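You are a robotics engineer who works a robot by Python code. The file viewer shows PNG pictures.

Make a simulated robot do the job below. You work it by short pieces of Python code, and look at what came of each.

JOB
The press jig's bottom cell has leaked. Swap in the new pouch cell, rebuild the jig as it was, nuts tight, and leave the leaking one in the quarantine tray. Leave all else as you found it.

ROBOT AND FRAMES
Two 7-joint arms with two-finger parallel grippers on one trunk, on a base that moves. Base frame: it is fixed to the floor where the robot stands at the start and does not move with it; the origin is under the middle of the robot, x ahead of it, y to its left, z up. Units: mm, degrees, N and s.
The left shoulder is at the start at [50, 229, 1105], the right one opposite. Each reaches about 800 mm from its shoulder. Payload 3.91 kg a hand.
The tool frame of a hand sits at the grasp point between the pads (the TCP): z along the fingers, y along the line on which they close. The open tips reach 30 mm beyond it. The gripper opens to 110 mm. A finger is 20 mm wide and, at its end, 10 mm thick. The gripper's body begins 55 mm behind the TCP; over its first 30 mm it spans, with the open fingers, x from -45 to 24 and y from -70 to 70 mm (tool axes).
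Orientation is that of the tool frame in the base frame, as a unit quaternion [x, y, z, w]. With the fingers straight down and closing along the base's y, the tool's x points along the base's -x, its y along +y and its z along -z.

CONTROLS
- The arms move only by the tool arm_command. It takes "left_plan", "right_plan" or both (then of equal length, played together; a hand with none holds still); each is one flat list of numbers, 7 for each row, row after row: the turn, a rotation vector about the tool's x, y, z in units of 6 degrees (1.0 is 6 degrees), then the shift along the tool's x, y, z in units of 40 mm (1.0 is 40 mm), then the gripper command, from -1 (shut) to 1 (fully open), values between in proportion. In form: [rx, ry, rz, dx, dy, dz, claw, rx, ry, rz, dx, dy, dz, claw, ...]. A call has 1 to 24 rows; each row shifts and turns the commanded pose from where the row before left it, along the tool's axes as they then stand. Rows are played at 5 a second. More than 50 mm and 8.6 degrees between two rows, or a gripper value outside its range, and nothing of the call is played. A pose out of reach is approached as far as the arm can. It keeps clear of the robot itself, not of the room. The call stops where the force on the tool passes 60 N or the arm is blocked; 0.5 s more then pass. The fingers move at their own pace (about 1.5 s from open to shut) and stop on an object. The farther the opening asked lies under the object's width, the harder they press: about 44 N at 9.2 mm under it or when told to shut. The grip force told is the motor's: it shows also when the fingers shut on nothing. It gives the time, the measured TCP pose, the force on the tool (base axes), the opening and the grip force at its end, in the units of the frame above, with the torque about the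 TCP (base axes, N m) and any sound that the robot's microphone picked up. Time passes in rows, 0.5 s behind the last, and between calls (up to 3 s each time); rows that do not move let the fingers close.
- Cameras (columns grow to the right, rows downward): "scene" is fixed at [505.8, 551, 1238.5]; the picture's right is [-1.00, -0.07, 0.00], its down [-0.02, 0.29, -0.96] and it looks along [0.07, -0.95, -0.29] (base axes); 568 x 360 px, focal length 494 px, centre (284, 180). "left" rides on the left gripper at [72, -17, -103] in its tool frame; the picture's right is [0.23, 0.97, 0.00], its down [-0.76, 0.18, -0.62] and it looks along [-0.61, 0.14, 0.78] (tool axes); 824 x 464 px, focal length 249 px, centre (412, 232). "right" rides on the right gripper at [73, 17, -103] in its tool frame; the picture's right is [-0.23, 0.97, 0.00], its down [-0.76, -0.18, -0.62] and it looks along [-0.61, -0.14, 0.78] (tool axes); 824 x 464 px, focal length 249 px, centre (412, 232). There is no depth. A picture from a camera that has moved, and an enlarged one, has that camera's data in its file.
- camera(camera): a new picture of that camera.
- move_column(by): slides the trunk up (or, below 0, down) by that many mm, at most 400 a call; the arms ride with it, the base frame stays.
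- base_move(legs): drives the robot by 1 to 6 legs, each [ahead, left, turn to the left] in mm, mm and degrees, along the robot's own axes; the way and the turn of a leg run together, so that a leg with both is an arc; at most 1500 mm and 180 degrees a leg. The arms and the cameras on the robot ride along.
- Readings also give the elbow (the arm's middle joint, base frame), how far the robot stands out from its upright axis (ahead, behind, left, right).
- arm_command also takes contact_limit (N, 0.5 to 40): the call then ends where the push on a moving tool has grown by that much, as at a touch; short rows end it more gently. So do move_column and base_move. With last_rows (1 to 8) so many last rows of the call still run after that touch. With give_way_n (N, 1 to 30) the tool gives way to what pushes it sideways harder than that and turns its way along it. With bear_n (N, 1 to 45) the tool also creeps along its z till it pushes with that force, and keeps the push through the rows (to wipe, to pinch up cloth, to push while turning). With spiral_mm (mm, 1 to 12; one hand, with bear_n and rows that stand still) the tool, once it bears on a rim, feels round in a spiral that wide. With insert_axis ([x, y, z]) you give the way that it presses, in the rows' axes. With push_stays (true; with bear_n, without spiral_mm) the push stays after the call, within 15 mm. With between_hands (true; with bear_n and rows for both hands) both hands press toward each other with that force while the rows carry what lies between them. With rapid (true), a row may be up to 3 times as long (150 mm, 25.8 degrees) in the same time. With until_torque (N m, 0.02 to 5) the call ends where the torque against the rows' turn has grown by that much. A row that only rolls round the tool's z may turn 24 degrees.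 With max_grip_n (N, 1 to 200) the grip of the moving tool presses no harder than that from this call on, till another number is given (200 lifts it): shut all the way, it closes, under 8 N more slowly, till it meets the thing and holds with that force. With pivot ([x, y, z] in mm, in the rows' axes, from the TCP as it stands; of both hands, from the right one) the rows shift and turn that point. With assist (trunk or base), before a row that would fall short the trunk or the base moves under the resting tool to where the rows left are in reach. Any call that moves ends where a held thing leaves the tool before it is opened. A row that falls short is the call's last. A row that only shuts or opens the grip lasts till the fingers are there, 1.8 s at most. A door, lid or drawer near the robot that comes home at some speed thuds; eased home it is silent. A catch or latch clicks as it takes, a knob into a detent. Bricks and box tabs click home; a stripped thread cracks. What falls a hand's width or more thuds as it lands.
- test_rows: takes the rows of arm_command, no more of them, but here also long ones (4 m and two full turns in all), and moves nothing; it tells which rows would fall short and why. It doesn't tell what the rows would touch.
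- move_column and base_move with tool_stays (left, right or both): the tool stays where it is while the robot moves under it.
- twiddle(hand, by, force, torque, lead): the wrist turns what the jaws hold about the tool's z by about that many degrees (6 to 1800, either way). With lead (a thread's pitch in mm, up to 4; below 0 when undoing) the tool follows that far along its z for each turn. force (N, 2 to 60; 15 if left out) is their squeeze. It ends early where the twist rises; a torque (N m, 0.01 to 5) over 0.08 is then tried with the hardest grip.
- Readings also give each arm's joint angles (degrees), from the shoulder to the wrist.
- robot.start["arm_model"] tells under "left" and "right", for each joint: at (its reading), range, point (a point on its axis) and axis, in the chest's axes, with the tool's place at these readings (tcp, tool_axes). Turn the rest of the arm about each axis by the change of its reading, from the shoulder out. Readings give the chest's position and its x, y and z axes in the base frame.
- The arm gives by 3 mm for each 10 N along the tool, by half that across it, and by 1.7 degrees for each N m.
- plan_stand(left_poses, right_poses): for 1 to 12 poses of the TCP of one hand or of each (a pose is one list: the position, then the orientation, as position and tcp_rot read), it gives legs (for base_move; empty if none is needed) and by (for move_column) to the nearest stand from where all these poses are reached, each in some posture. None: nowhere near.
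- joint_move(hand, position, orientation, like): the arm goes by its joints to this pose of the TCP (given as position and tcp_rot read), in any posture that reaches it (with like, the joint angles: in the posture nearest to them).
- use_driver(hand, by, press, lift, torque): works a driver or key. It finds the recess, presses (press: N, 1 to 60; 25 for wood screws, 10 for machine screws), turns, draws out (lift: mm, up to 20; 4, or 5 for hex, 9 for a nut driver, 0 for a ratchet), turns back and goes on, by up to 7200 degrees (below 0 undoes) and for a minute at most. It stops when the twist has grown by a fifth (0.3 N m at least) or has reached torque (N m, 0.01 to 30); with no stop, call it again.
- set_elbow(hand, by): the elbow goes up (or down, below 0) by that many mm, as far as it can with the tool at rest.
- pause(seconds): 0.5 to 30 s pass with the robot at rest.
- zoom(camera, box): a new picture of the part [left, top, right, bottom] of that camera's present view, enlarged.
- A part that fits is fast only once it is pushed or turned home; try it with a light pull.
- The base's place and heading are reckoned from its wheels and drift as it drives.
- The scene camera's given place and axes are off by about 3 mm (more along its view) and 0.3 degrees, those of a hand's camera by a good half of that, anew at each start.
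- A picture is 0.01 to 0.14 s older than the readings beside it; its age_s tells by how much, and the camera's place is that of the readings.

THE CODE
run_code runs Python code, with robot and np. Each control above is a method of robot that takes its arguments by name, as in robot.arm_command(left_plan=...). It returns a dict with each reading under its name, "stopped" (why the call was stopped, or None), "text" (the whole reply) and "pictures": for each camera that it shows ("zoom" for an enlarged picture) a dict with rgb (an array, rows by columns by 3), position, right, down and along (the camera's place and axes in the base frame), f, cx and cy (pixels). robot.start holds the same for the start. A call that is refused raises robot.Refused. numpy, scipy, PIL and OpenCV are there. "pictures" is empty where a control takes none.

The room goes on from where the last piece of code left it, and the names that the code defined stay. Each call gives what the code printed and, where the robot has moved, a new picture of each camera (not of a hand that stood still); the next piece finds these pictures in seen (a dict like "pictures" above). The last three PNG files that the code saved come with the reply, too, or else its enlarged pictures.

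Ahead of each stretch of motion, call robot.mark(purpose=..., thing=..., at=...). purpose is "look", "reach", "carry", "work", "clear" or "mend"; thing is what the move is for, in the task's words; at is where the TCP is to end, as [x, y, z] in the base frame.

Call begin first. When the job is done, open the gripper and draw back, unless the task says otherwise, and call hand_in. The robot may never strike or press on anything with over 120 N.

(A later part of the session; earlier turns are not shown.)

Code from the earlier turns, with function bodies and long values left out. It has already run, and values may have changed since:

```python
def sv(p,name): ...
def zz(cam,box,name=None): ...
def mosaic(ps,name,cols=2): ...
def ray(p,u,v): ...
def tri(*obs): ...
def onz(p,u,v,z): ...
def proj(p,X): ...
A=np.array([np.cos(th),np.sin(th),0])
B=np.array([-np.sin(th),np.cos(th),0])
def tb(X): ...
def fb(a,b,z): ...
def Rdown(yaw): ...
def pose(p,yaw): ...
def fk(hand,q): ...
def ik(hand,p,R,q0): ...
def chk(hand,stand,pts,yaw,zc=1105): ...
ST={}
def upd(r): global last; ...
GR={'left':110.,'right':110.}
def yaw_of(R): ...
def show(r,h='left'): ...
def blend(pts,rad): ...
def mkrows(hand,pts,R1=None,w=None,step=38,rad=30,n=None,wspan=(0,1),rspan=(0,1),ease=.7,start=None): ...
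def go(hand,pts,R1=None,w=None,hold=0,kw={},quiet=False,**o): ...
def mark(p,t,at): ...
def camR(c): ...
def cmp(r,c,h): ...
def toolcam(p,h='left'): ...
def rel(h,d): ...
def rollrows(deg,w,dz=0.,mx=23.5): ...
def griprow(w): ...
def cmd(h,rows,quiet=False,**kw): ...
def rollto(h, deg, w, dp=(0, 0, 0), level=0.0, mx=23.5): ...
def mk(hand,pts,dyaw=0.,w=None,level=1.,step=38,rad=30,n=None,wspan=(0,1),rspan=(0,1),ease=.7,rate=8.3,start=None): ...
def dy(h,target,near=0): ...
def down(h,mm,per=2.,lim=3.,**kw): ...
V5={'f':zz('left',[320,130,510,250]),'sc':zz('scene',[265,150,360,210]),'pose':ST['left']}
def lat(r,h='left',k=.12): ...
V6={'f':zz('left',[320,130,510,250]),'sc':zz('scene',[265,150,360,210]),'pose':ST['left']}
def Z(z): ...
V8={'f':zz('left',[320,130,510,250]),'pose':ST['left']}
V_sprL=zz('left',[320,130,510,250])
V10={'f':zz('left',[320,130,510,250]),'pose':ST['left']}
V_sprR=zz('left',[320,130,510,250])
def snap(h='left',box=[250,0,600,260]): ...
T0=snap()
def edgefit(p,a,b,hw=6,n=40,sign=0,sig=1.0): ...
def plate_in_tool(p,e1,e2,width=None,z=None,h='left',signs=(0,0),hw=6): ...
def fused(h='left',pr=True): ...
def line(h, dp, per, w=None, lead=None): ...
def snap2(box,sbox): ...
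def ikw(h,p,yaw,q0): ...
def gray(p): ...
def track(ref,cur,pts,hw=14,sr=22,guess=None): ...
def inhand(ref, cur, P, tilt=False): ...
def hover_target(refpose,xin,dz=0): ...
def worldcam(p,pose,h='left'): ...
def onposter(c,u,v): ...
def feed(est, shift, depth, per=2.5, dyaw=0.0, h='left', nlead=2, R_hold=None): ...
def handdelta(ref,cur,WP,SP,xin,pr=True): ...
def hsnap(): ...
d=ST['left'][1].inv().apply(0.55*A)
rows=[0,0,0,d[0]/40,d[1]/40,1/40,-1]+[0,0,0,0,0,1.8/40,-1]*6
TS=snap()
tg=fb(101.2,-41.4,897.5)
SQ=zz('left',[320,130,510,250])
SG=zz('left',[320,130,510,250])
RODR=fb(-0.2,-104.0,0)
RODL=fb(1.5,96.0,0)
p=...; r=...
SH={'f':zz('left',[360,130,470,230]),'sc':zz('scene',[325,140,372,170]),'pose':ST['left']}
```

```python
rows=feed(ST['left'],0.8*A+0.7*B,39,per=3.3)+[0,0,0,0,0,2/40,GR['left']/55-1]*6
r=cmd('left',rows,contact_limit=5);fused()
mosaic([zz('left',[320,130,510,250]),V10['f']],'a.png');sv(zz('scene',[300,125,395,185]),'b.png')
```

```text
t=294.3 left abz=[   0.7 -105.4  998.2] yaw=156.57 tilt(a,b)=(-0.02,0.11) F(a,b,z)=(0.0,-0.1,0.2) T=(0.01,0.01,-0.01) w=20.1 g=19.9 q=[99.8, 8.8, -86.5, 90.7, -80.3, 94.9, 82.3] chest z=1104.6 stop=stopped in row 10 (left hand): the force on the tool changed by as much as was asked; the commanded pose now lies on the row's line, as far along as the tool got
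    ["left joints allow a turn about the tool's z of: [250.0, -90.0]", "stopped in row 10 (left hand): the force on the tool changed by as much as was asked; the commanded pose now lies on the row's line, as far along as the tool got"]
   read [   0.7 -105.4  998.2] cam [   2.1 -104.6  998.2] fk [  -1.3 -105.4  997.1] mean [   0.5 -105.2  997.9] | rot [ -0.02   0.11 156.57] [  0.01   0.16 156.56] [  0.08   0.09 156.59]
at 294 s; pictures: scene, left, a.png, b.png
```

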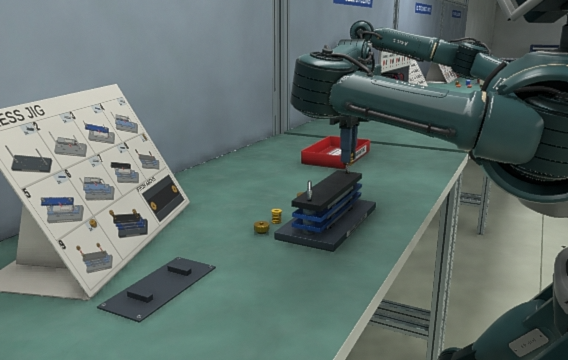

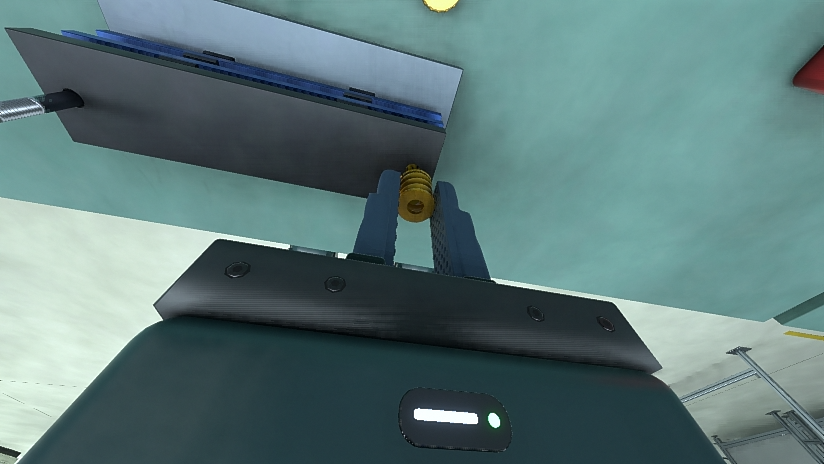

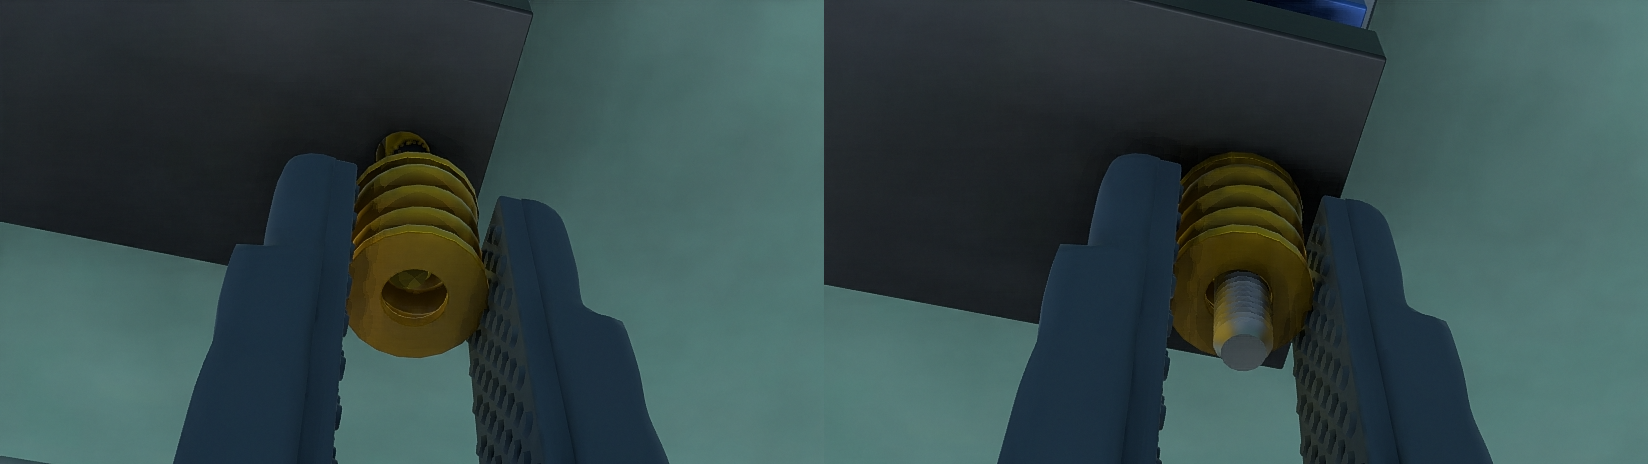

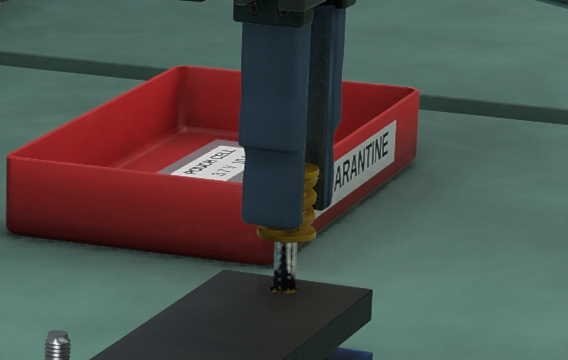

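```python
g=GR['left']/55-1
d=ST['left'][1].inv().apply(0.2*A+0.9*B)
rows=[0,0,0,d[0]/40,d[1]/40,0,g]+[0,0,0,0,0,2/40,g]+[0,0,0,0,0,3.5/40,g]*4+[0,0,0,0,0,2/40,g]*6
r=cmd('left',rows,contact_limit=6);fused()
mosaic([zz('left',[320,130,510,250]),V10['f']],'a.png');sv(zz('scene',[300,125,395,185]),'b.png')
```

```text
t=297.0 left abz=[  -0.1 -104.   977.6] yaw=156.57 tilt(a,b)=(-0.02,0.11) F(a,b,z)=(-0.2,0.5,0.1) T=(-0.04,0.01,0.01) w=20.1 g=20.4 q=[98.0, 9.1, -87.9, 91.6, -82.0, 93.2, 82.5] chest z=1104.7 stop=stopped in row 11 (left hand): the force on the tool changed by as much as was asked; the commanded pose now lies on the row's line, as far along as the tool got
    ["left joints allow a turn about the tool's z of: [250.0, -90.0]", "stopped in row 11 (left hand): the force on the tool changed by as much as was asked; the commanded pose now lies on the row's line, as far along as the tool got"]
   read [  -0.1 -104.   977.6] cam [   2.7 -105.4  977.6] fk [  -1.2 -104.8  977.6] mean [   0.4 -104.7  977.6] | rot [ -0.02   0.11 156.57] [  0.04   0.11 156.55] [ -0.01   0.09 156.53]
at 297 s; pictures: scene, left, a.png, b.png
```

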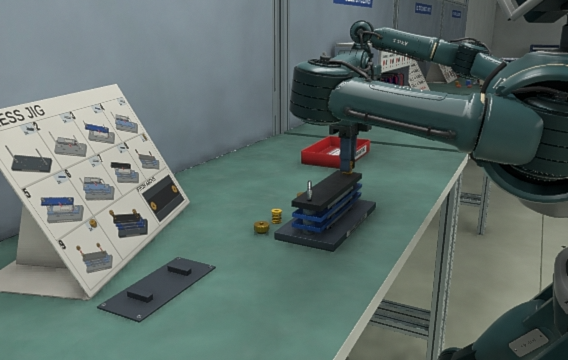

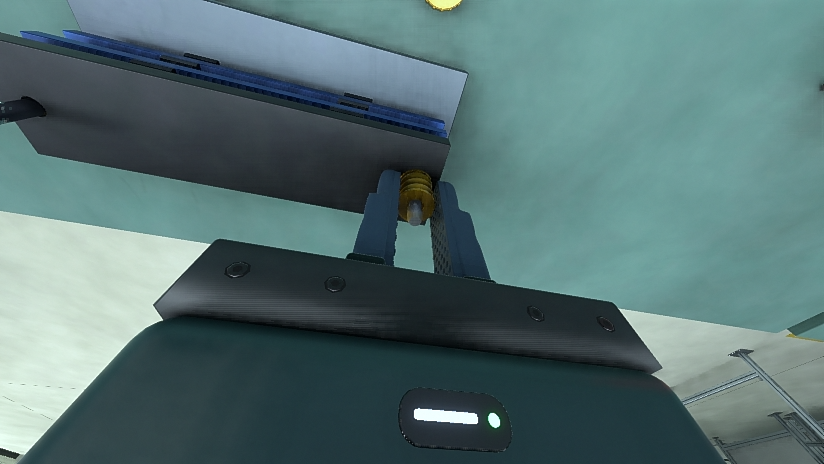

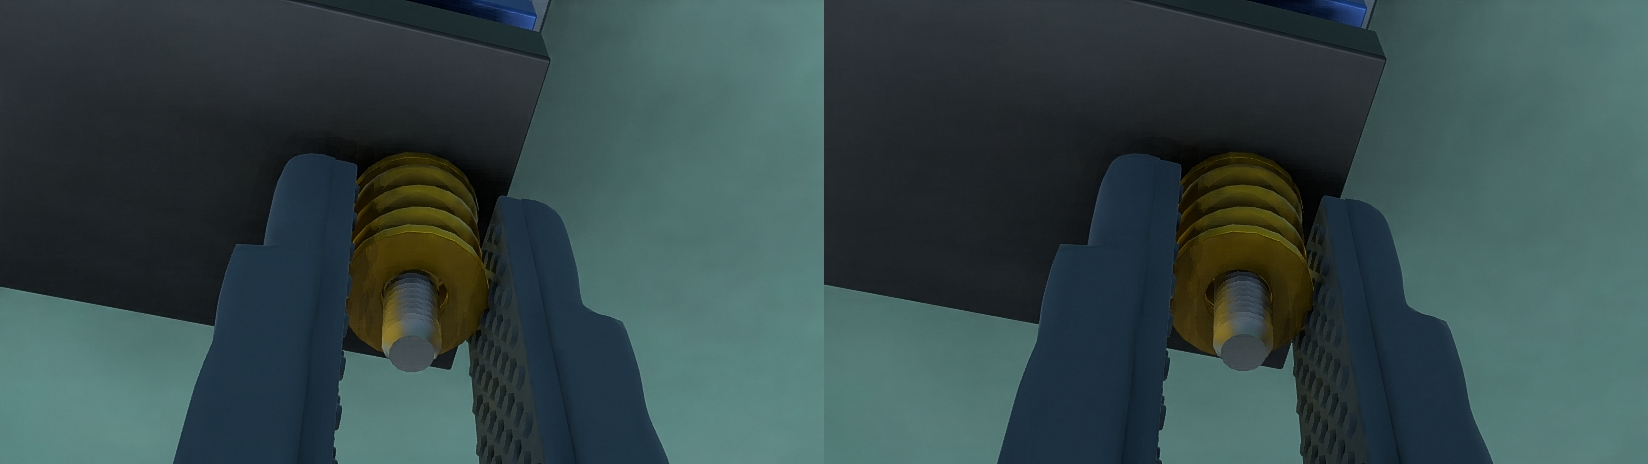

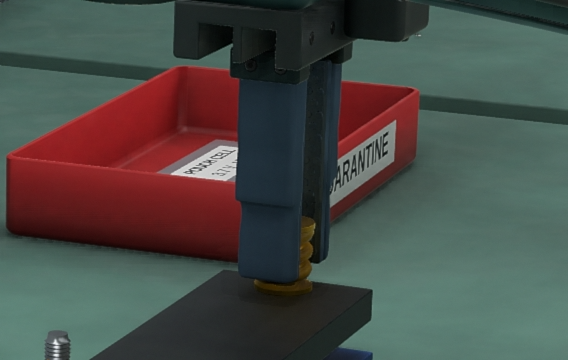

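```python
p=ST['left'][0]
mark('clear','right spring',p+Z(20)+35*A)
r=cmd('left',griprow(34),quiet=True)
tg=fb(98.5,39.3,897.7)
mark('reach','left spring',tg)
r=cmd('left',mk('left',[p+Z(30)+45*A,np.r_[tg[:2],985],tg],dy('left',156.9),34,rad=[22,45],step=32));fused()
SQ=zz('left',[320,130,510,250]);mosaic([SQ,V_sprL],'a.png');sv(zz('scene',[300,125,395,185]),'b.png')
```

```text
t=300.3 left abz=[ 99.4  39.2 895.3] yaw=157.16 tilt(a,b)=(-0.13,0.09) F(a,b,z)=(0.4,-0.3,-0.6) T=(-0.01,-0.01,-0.01) w=34.1 g=0.1 q=[89.2, 26.9, -92.1, 84.8, -90.5, 87.5, 58.1] chest z=1104.7 stop=None
    ["left joints allow a turn about the tool's z of: [230.0, -110.0]"]
   read [ 99.4  39.2 895.3] cam [101.6  37.7 897.5] fk [ 98.5  38.6 896.6] mean [ 99.8  38.5 896.5] | rot [ -0.13   0.09 157.16] [ -0.01   0.04 156.98] [  0.     0.03 157.07]
at 300 s; pictures: scene, left, a.png, b.png
```

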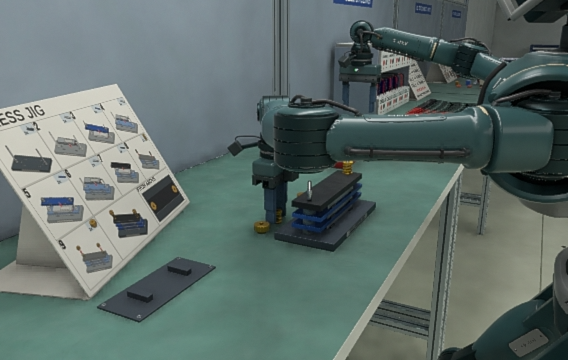

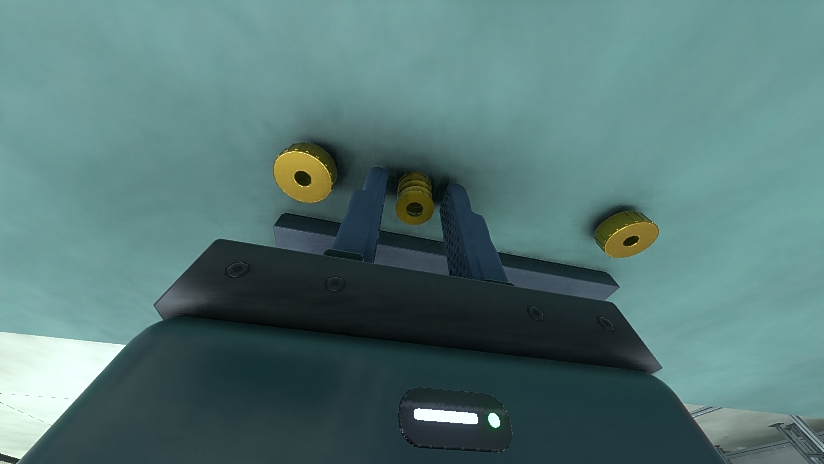

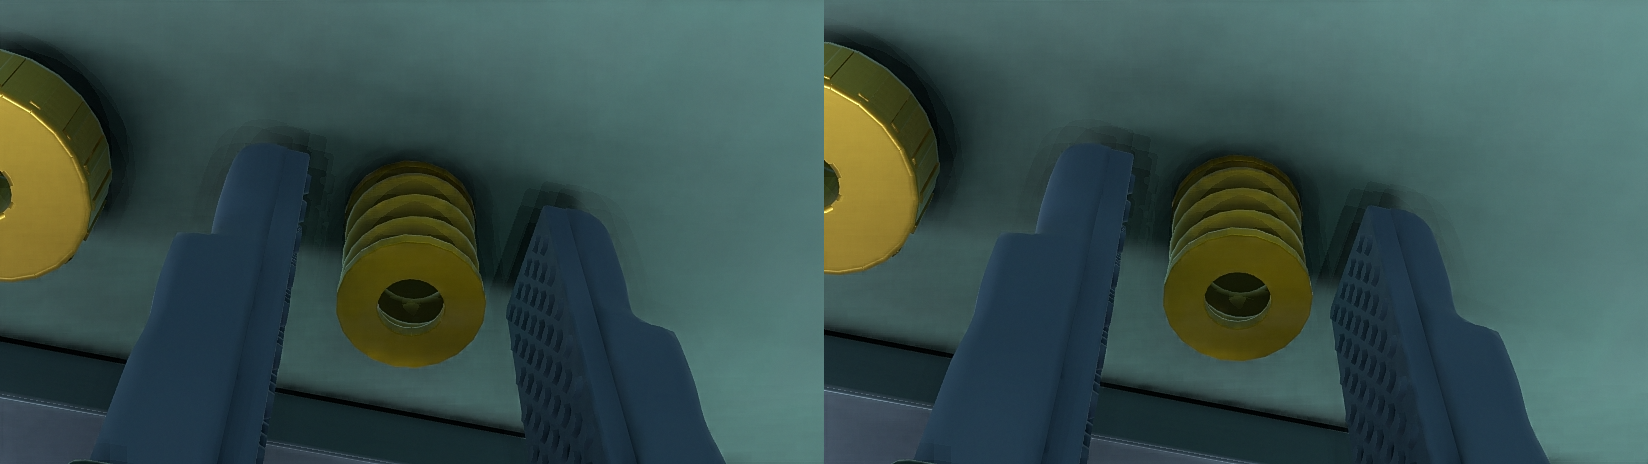

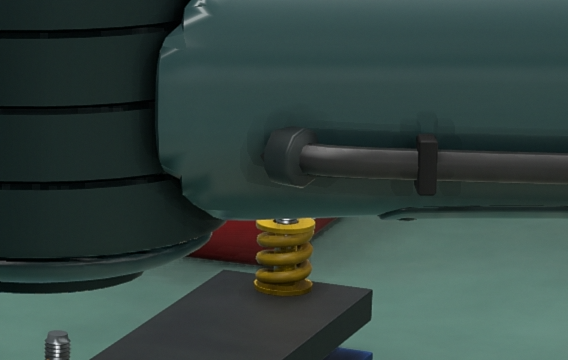

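```python
r=cmd('left',[0,0,0,-1.0/40,-0.3/40,-0.5/40,28/55-1]+griprow(15.5));fused()
SG=zz('left',[320,130,510,250])
if 19<r['left_gripper_width']<21.5:
    p=ST['left'][0]
    mark('carry','left spring',RODL+Z(977))
    r=cmd('left',mk('left',[np.r_[p[:2],1040],RODL+Z(1036),RODL+Z(1022)],0,rad=[65,13],step=30));fused()
SH={'f':zz('left',[360,130,470,230]),'sc':zz('scene',[286,168,333,198]),'pose':ST['left']}
mosaic([SG,SH['f']],'a.png');sv(SH['sc'],'b.png')
```

```text
t=301.0 left abz=[ 99.4  40.2 896.8] yaw=157.16 tilt(a,b)=(0.16,-0.20) F(a,b,z)=(0.0,-0.3,0.3) T=(-0.01,0.02,0.00) w=20.0 g=21.8 q=[89.1, 27.4, -92.0, 85.6, -90.6, 87.3, 58.4] chest z=1104.7 stop=None
    ["left joints allow a turn about the tool's z of: [230.0, -110.0]"]
   read [ 99.4  40.2 896.8] cam [ 99.5  38.7 896.8] fk [ 96.5  39.6 896.4] mean [ 98.5  39.5 896.7] | rot [  0.16  -0.2  157.16] [  0.17  -0.17 156.93] [  0.11  -0.2  157.07]
t=303.6 left abz=[   0.6   97.7 1024.7] yaw=156.93 tilt(a,b)=(-0.11,-0.02) F(a,b,z)=(-0.5,0.5,-0.6) T=(0.01,-0.02,-0.02) w=20.0 g=22.0 q=[101.6, 43.8, -83.9, 109.6, -76.9, 100.4, 67.7] chest z=1106.4 stop=None
    ["left joints allow a turn about the tool's z of: [240.0, -110.0]"]
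   read [   0.6   97.7 1024.7] cam [   2.8   95.2 1025.3] fk [   1.    96.9 1024.5] mean [   1.5   96.6 1024.8] | rot [ -0.11  -0.02 156.93] [ -0.23   0.07 156.98] [ -0.29  -0.06 157.13]
at 304 s; pictures: scene, left, a.png, b.png
```

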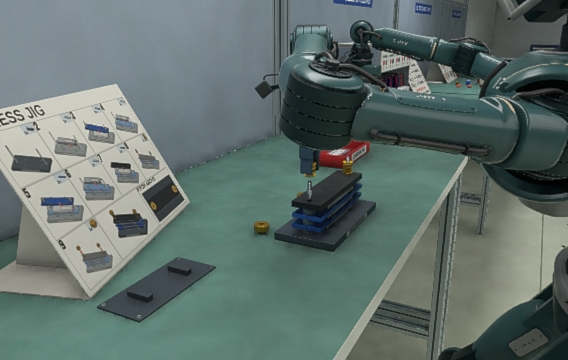

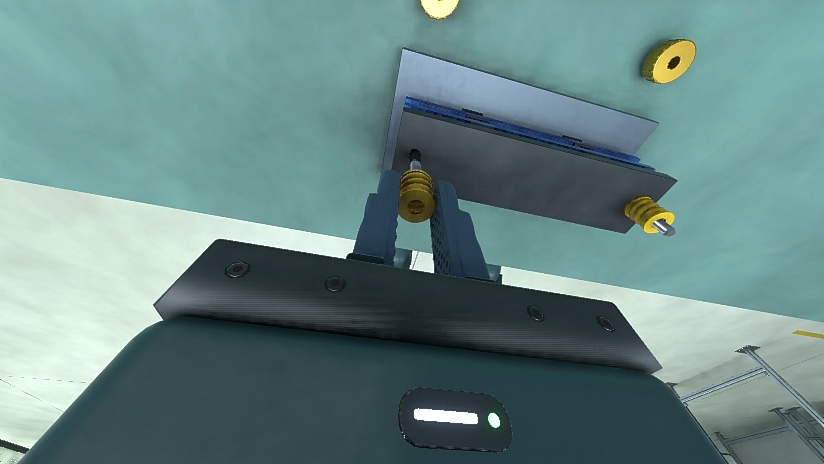

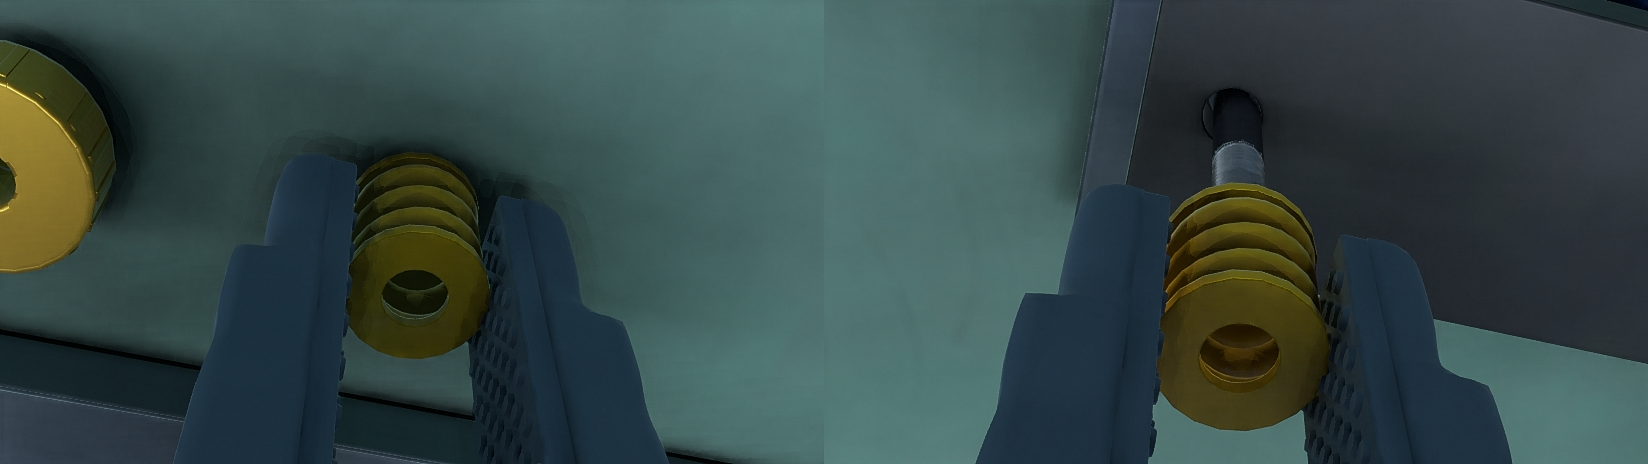

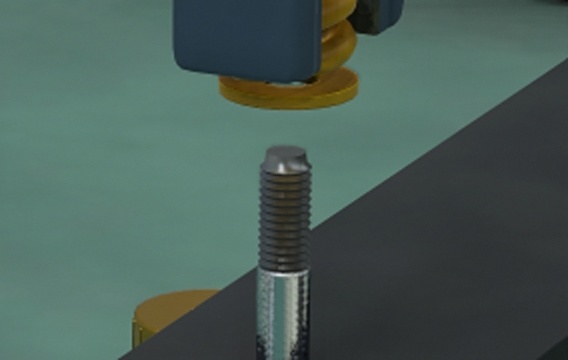

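```python
rows=feed(ST['left'],0.4*A-0.3*B,41,per=3.3)+[0,0,0,0,0,2/40,GR['left']/55-1]*6
r=cmd('left',rows,contact_limit=6);fused()
mosaic([zz('left',[320,130,510,250]),V8['f']],'a.png');sv(zz('scene',[265,150,360,210]),'b.png')
```

```text
t=307.8 left abz=[  1.9  96.4 976. ] yaw=156.93 tilt(a,b)=(0.20,0.16) F(a,b,z)=(-0.5,-0.0,1.1) T=(-0.03,-0.01,0.01) w=20.0 g=22.5 q=[96.6, 44.8, -86.5, 112.3, -82.8, 95.8, 68.1] chest z=1106.4 stop=stopped in row 19 (left hand): the force on the tool changed by as much as was asked; the commanded pose now lies on the row's line, as far along as the tool got
    ["left joints allow a turn about the tool's z of: [240.0, -100.0]", "stopped in row 19 (left hand): the force on the tool changed by as much as was asked; the commanded pose now lies on the row's line, as far along as the tool got"]
   read [  1.9  96.4 976. ] cam [  3.8  95.6 976.8] fk [  1.6  96.8 977.1] mean [  2.4  96.3 976.6] | rot [  0.2    0.16 156.93] [  0.23   0.2  157.05] [  0.22   0.16 157.  ]
at 308 s; pictures: scene, left, a.png, b.png
```

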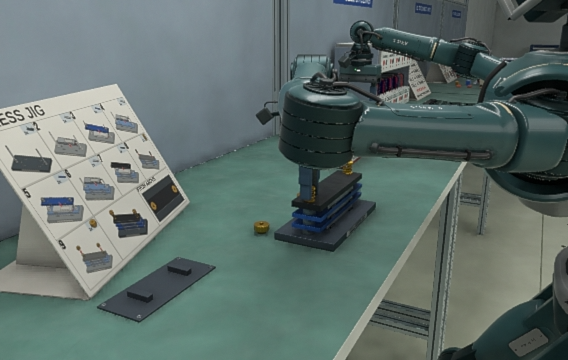

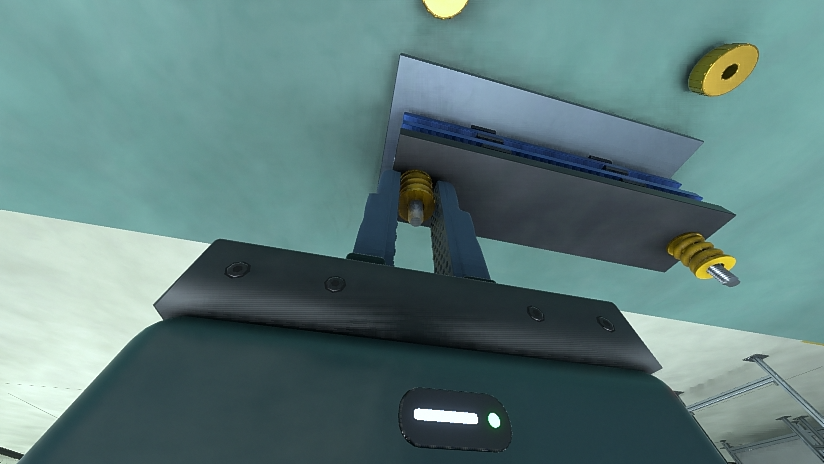

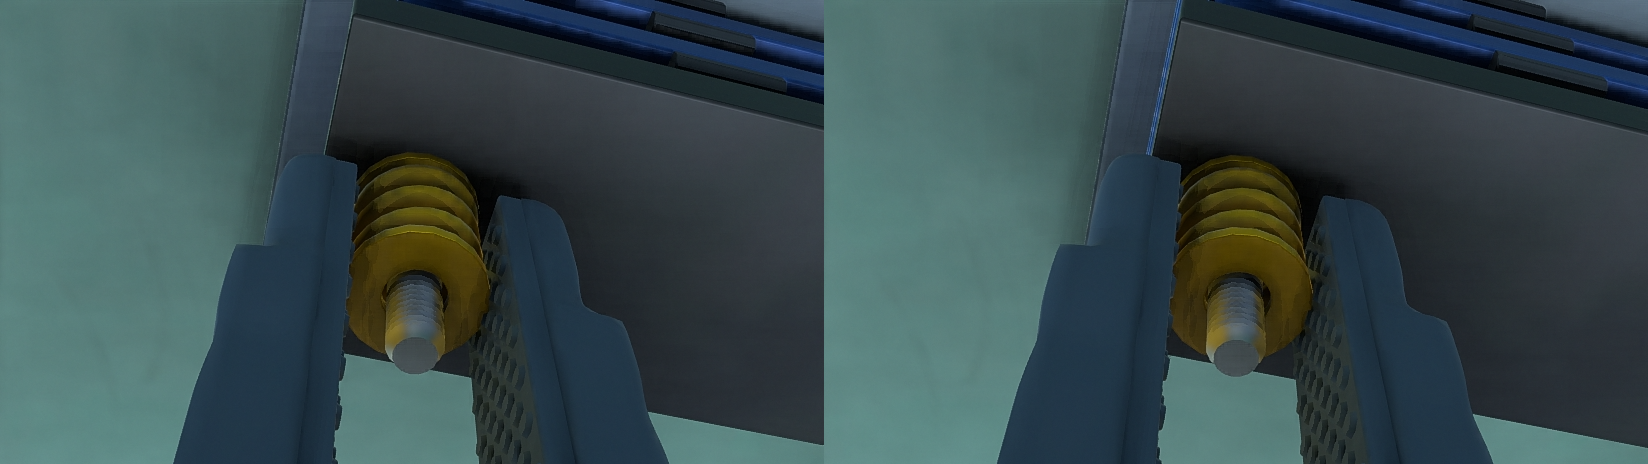

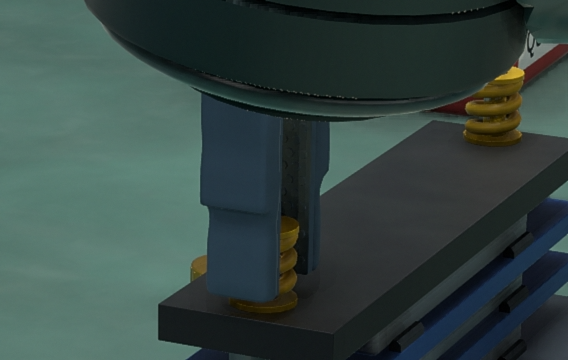

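```python
p=ST['left'][0]
mark('clear','left spring',p+Z(15)+40*A)
r=cmd('left',griprow(34),quiet=True)
tg=fb(99.6,100.4,893.8)
mark('reach','left nut',tg)
r=cmd('left',mk('left',[p+Z(18)+45*A,np.r_[tg[:2],985],tg],dy('left',156.9),43,rad=[20,35],step=28));fused()
NQ=zz('left',[320,130,510,250]);mosaic([NQ,V5['f']],'a.png');sv(zz('scene',[265,150,360,210]),'b.png')
```

```text
t=310.6 left abz=[100.  100.5 891.5] yaw=157.16 tilt(a,b)=(0.04,-0.22) F(a,b,z)=(0.8,-0.0,0.0) T=(0.02,0.02,-0.01) w=43.2 g=0.1 q=[87.2, 36.0, -90.4, 88.1, -92.0, 87.8, 52.3] chest z=1106.5 stop=None
    ["left joints allow a turn about the tool's z of: [220.0, -120.0]"]
   read [100.  100.5 891.5] cam [101.4  99.4 892.2] fk [100.1 101.5 891.7] mean [100.5 100.5 891.8] | rot [  0.04  -0.22 157.16] [ -0.01  -0.21 157.02] [ -0.11  -0.18 157.05]
at 311 s; pictures: scene, left, a.png, b.png
```

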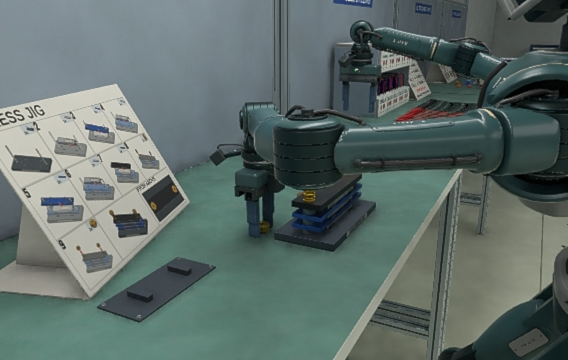

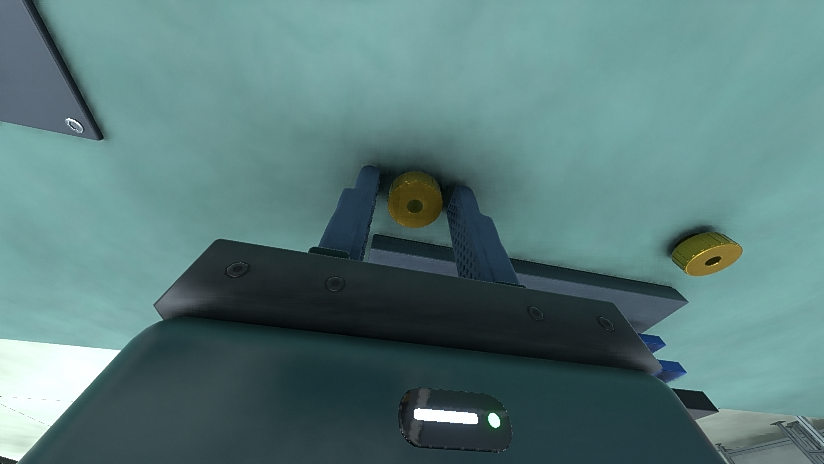

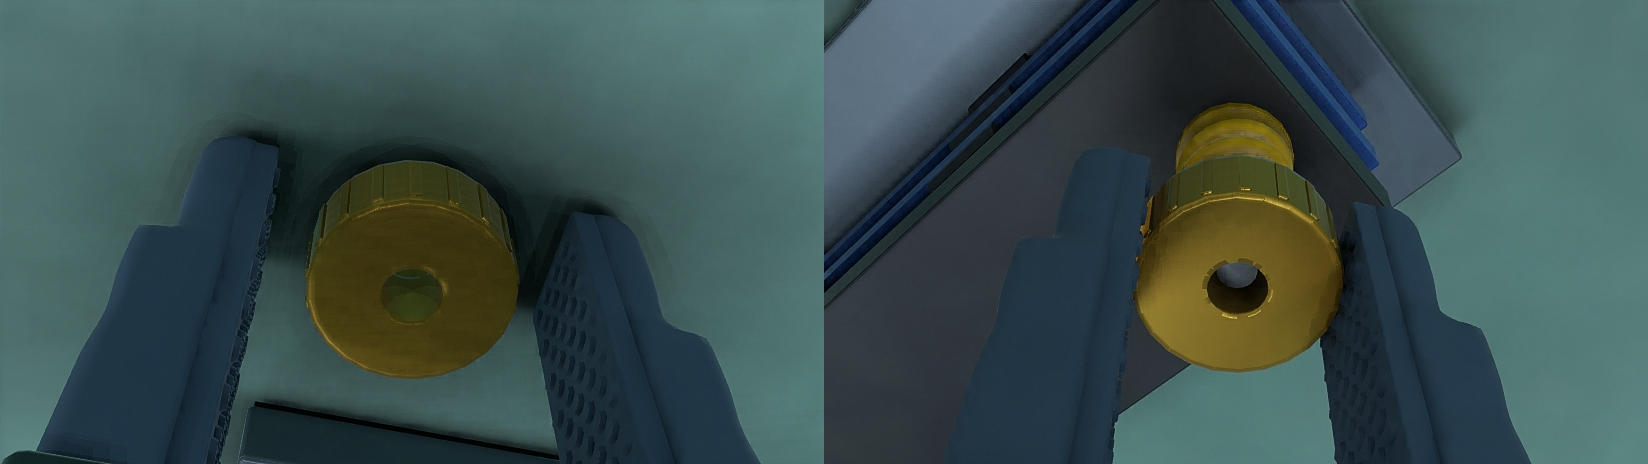

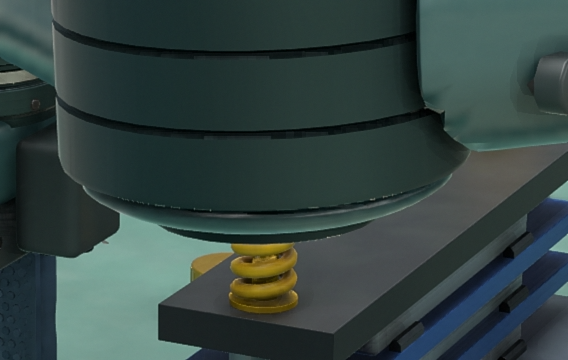

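```python
r=cmd('left',[0,0,0,-0.5/40,-0.1/40,-0.7/40,37/55-1]+griprow(23));fused()
NG=zz('left',[320,130,510,250])
if 28<r['left_gripper_width']<30.5:
    p=ST['left'][0]
    mark('carry','left nut',RODL+Z(1003))
    r=cmd('left',mk('left',[np.r_[p[:2],1036],RODL+Z(1032),RODL+Z(1018)],dy('left',250,90),rad=[65,13],step=30,rspan=(.08,.95)));fused()
SH={'f':zz('left',[360,130,470,230]),'sc':zz('scene',[286,168,333,198]),'pose':ST['left']}
mosaic([NG,SH['f']],'a.png');sv(SH['sc'],'b.png')
```

```text
t=311.6 left abz=[100.1 101.4 892.2] yaw=157.16 tilt(a,b)=(0.04,-0.22) F(a,b,z)=(-0.3,-0.7,-0.4) T=(0.01,0.00,0.00) w=28.9 g=27.1 q=[87.3, 36.2, -90.3, 88.4, -92.0, 87.9, 52.5] chest z=1106.4 stop=None
    ["left joints allow a turn about the tool's z of: [220.0, -120.0]"]
   read [100.1 101.4 892.2] cam [101.3 100.  892.5] fk [ 99.6 101.9 893. ] mean [100.3 101.1 892.5] | rot [  0.04  -0.22 157.16] [ -0.05  -0.25 157.08] [ -0.01  -0.18 157.16]
t=315.0 left abz=[   1.9   96.1 1018.7] yaw=-110.04 tilt(a,b)=(-0.32,-0.07) F(a,b,z)=(-0.1,-0.3,-0.2) T=(-0.02,0.02,-0.01) w=28.8 g=27.4 q=[103.8, 43.9, -87.3, 109.8, -76.1, 98.2, 160.2] chest z=1104.5 stop=None
    ["left joints allow a turn about the tool's z of: [330.0, -10.0]"]
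   read [   1.9   96.1 1018.7] cam [   3.1   95.8 1019.2] fk [   0.6   95.5 1018.7] mean [   1.9   95.8 1018.9] | rot [  -0.32   -0.07 -110.04] [  -0.26    0.01 -110.09] [  -0.31    0.02 -110.05]
at 315 s; pictures: scene, left, a.png, b.png
```

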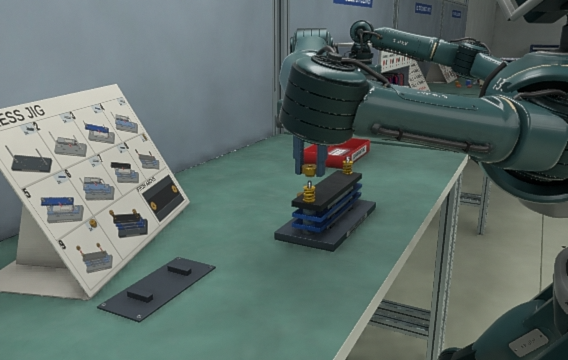

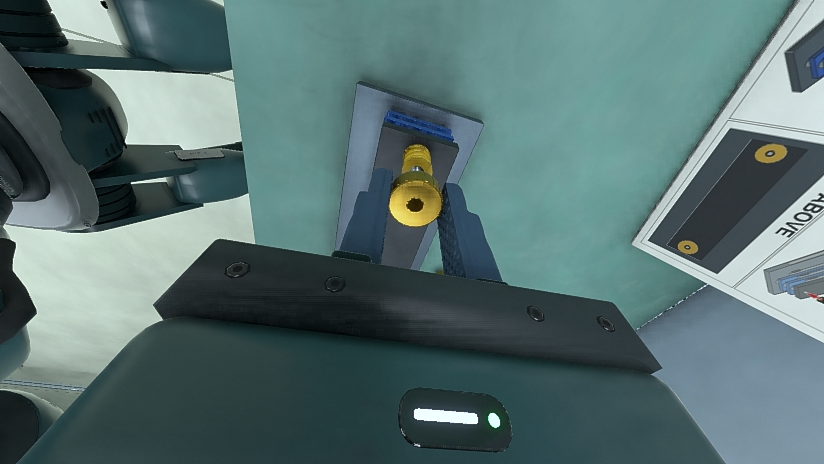

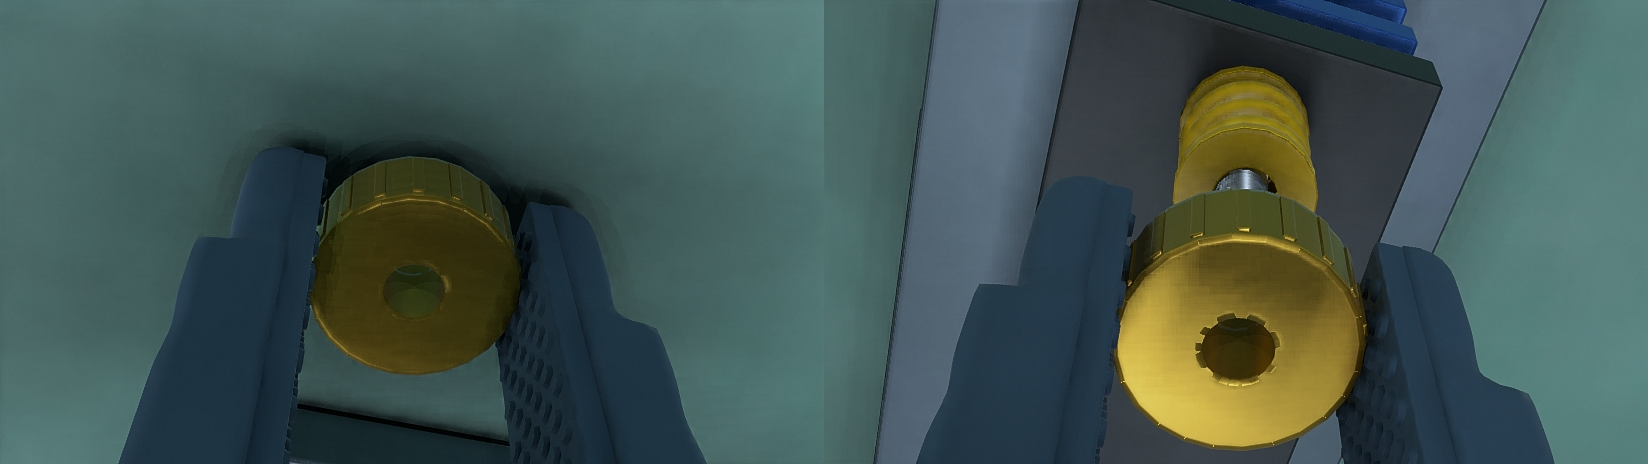

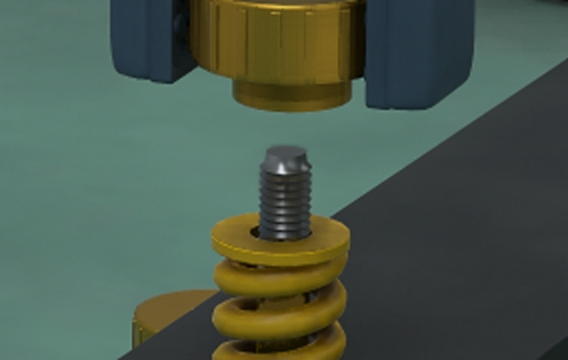

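```python
tc=toolcam(SH['f']);print(onz(tc,420,169,54.6),onz(tc,414,349,16), onz(tc,422,129,54.6))
rows=feed(ST['left'],1.1*A+0.3*B,22,per=2)
r=cmd('left',rows,contact_limit=4);fused()
SH2={'f':zz('left',[360,130,470,230]),'sc':zz('scene',[286,168,333,198]),'pose':ST['left']}
sv(SH2['f'],'a.png');sv(SH2['sc'],'b.png')
```

```text
[ 4.6  1.5 54.6] [-1.6  1.7 16. ] [10.5  0.4 54.6]
t=317.0 left abz=[   2.1   95.9 1009.1] yaw=-110.04 tilt(a,b)=(0.28,0.23) F(a,b,z)=(-0.7,0.0,-0.6) T=(0.04,0.02,-0.01) w=28.8 g=26.8 q=[102.9, 44.0, -87.8, 110.4, -77.6, 97.3, 160.4] chest z=1104.4 stop=stopped in row 7 (left hand): the force on the tool changed by as much as was asked; the commanded pose now lies on the row's line, as far along as the tool got
    ["left joints allow a turn about the tool's z of: [330.0, -10.0]", "stopped in row 7 (left hand): the force on the tool changed by as much as was asked; the commanded pose now lies on the row's line, as far along as the tool got"]
   read [   2.1   95.9 1009.1] cam [   3.5   96.6 1011.1] fk [   1.7   95.4 1009.7] mean [   2.5   96.  1010. ] | rot [   0.28    0.23 -110.04] [   0.23    0.26 -110.08] [   0.18    0.25 -110.05]
at 317 s; pictures: scene, left, a.png, b.png
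```

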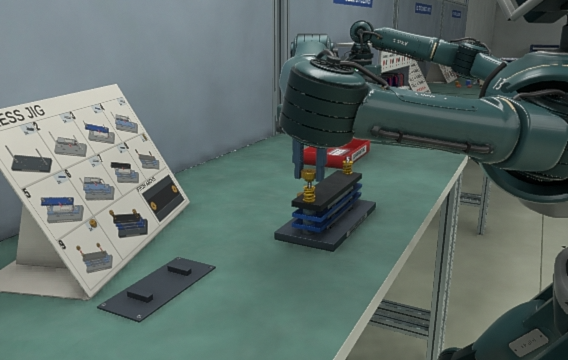

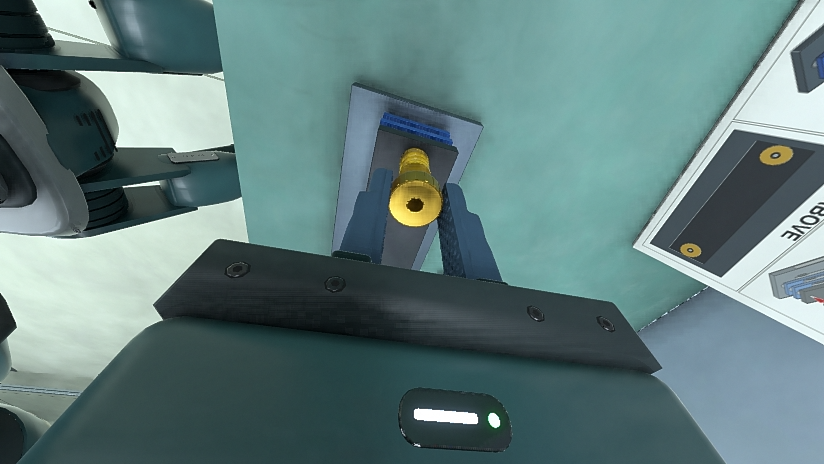

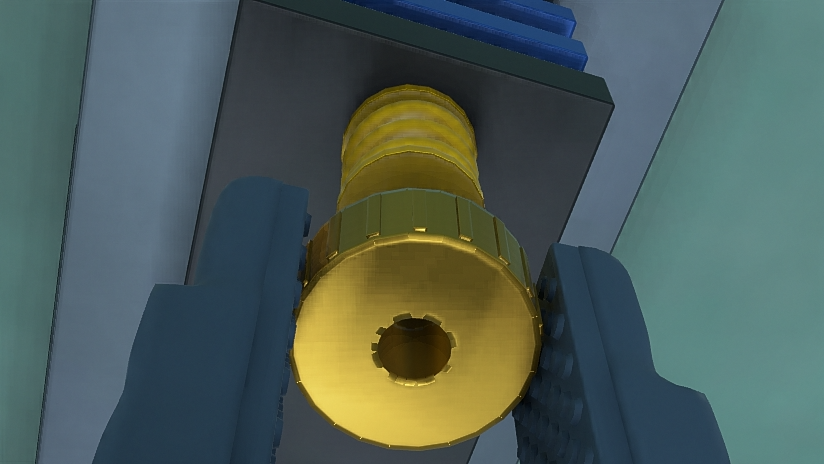

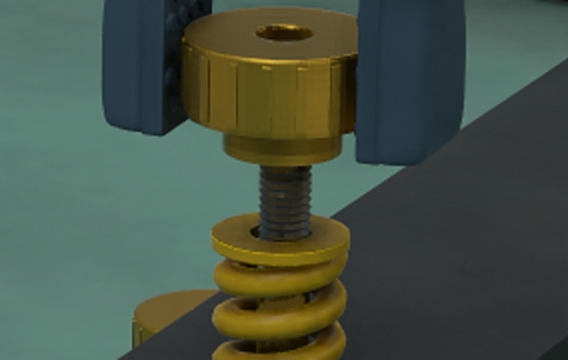

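```python
t5=toolcam(V5['f']);tn=toolcam(SH2['f'])
print('V5 foot',onz(t5,411,104,997.9-938.3),'nut',onz(t5,413,288,15.7),'corner',onz(t5,638,158,997.9-874.5))
print('now foot',onz(tn,410,85,1010-938.3),'top',onz(tn,411,152,1010-964.3),'nut',onz(tn,414,349,16))
t6=toolcam(V6['f']);print('V6 foot',onz(t6,412,86,1007.4-938.3),'nut',onz(t6,412,277,19.5))
fn=robot.camera(camera='left')['pictures']['left'];zc=zz('left',[320,60,510,180])
sv(zc,'a.png')
print('V6 base corner',tb(onz(worldcam(V6['f'],V6['pose']),681,13,874.5)),tb(V6['pose'][0]))
```

```text
V5 foot [ 8.8 -0.8 59.6] nut [-0.9  1.5 15.7] corner [-16.5  64.7 123.4]
now foot [10.2 -1.1 71.7] top [10.5 -1.3 45.7] nut [-1.6  1.7 16. ]
V6 foot [ 8.5 -0.4 69.1] nut [-1.4  1.5 19.5]
V6 base corner [ 62.5 121.5 874.5] [   0.4   97.4 1007.4]
at 317 s; pictures: a.png
```

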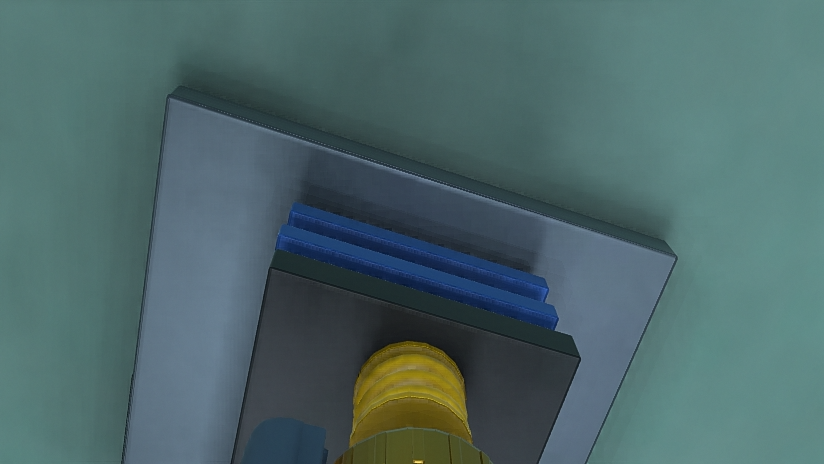

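```python
g=GR['left']/55-1
rows=feed(ST['left'],-0.8*A+1.5*B,0.3,per=2,nlead=1)+[0,0,0,0,0,1.6/40,g]*8
r=cmd('left',rows,contact_limit=5);fused()
SH3={'f':zz('left',[360,130,470,230]),'sc':zz('scene',[286,168,333,198]),'pose':ST['left']}
sv(SH3['f'],'a.png');sv(SH3['sc'],'b.png')
```

```text
t=319.1 left abz=[   0.8   96.9 1002. ] yaw=-110.11 tilt(a,b)=(-0.22,-0.13) F(a,b,z)=(0.5,0.3,0.0) T=(-0.04,-0.01,-0.02) w=28.8 g=27.1 q=[102.0, 44.5, -88.0, 110.9, -78.1, 96.6, 160.1] chest z=1104.5 stop=stopped in row 8 (left hand): the force on the tool changed by as much as was asked; the commanded pose now lies on the row's line, as far along as the tool got
    ["left joints allow a turn about the tool's z of: [330.0, -10.0]", "stopped in row 8 (left hand): the force on the tool changed by as much as was asked; the commanded pose now lies on the row's line, as far along as the tool got"]
   read [   0.8   96.9 1002. ] cam [   3.2   96.4 1004. ] fk [   0.8   96.4 1002.6] mean [   1.6   96.6 1002.9] | rot [  -0.22   -0.13 -110.11] [  -0.22   -0.01 -110.17] [  -0.12   -0.05 -110.25]
at 319 s; pictures: scene, left, a.png, b.png
```

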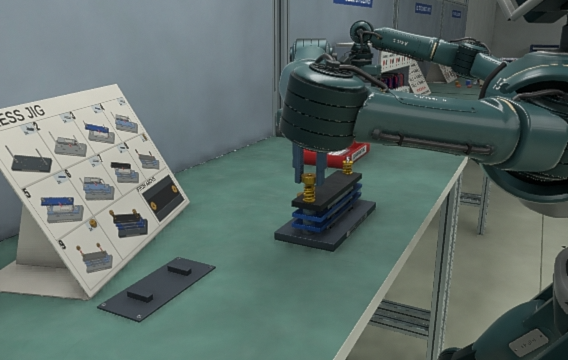

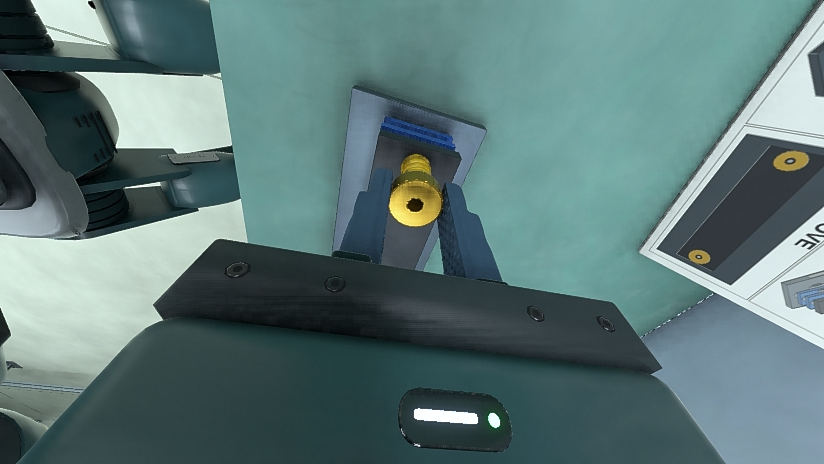

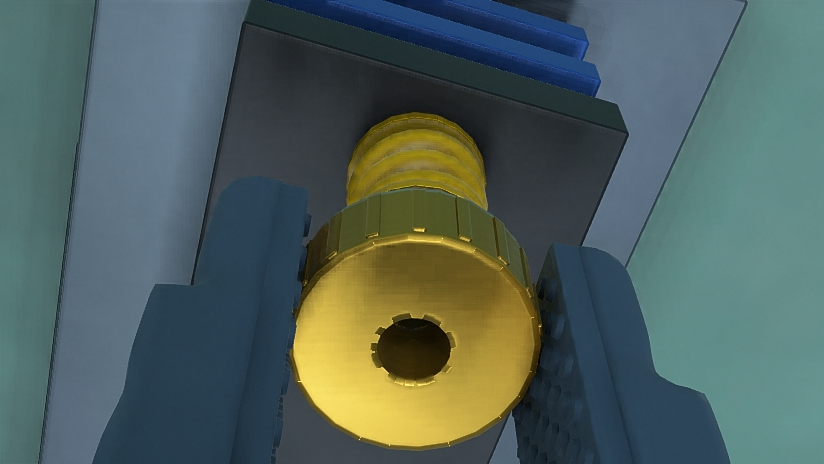

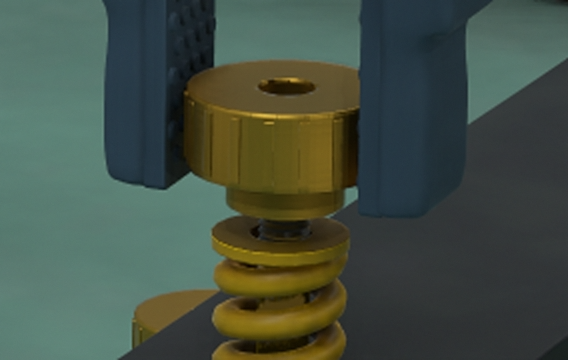

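```python
mark('work','left nut',RODL+Z(998))
rows=[0,0,5/6,0,0,0.7/40,g]+[0,0,10/6,0,0,0.1/40,g]+rollrows(308,23,dz=1.05)
r=cmd('left',rows,until_torque=0.3);fused();done=323
sv(zz('left',[360,130,470,230]),'a.png');mosaic([zz('scene',[286,168,333,198]),SH3['sc']],'b.png')
```

```text
t=322.8 left abz=[   2.    97.7 1002.1] yaw=-72.85 tilt(a,b)=(0.03,-0.36) F(a,b,z)=(-1.9,-2.9,0.6) T=(-0.06,-0.00,0.05) w=28.8 g=27.7 q=[92.5, 44.0, -77.1, 111.2, -82.7, 102.7, -161.5] chest z=1105.9 stop=None
    ["left joints allow a turn about the tool's z of: [10.0, -340.0]"]
   read [   2.    97.7 1002.1] cam [   1.5   97.9 1001.1] fk [   1.9   97.2 1000.5] mean [   1.8   97.6 1001.2] | rot [  0.03  -0.36 -72.85] [ -0.02  -0.34 -72.96] [ -0.07  -0.27 -72.86]
at 323 s; pictures: scene, left, a.png, b.png
```

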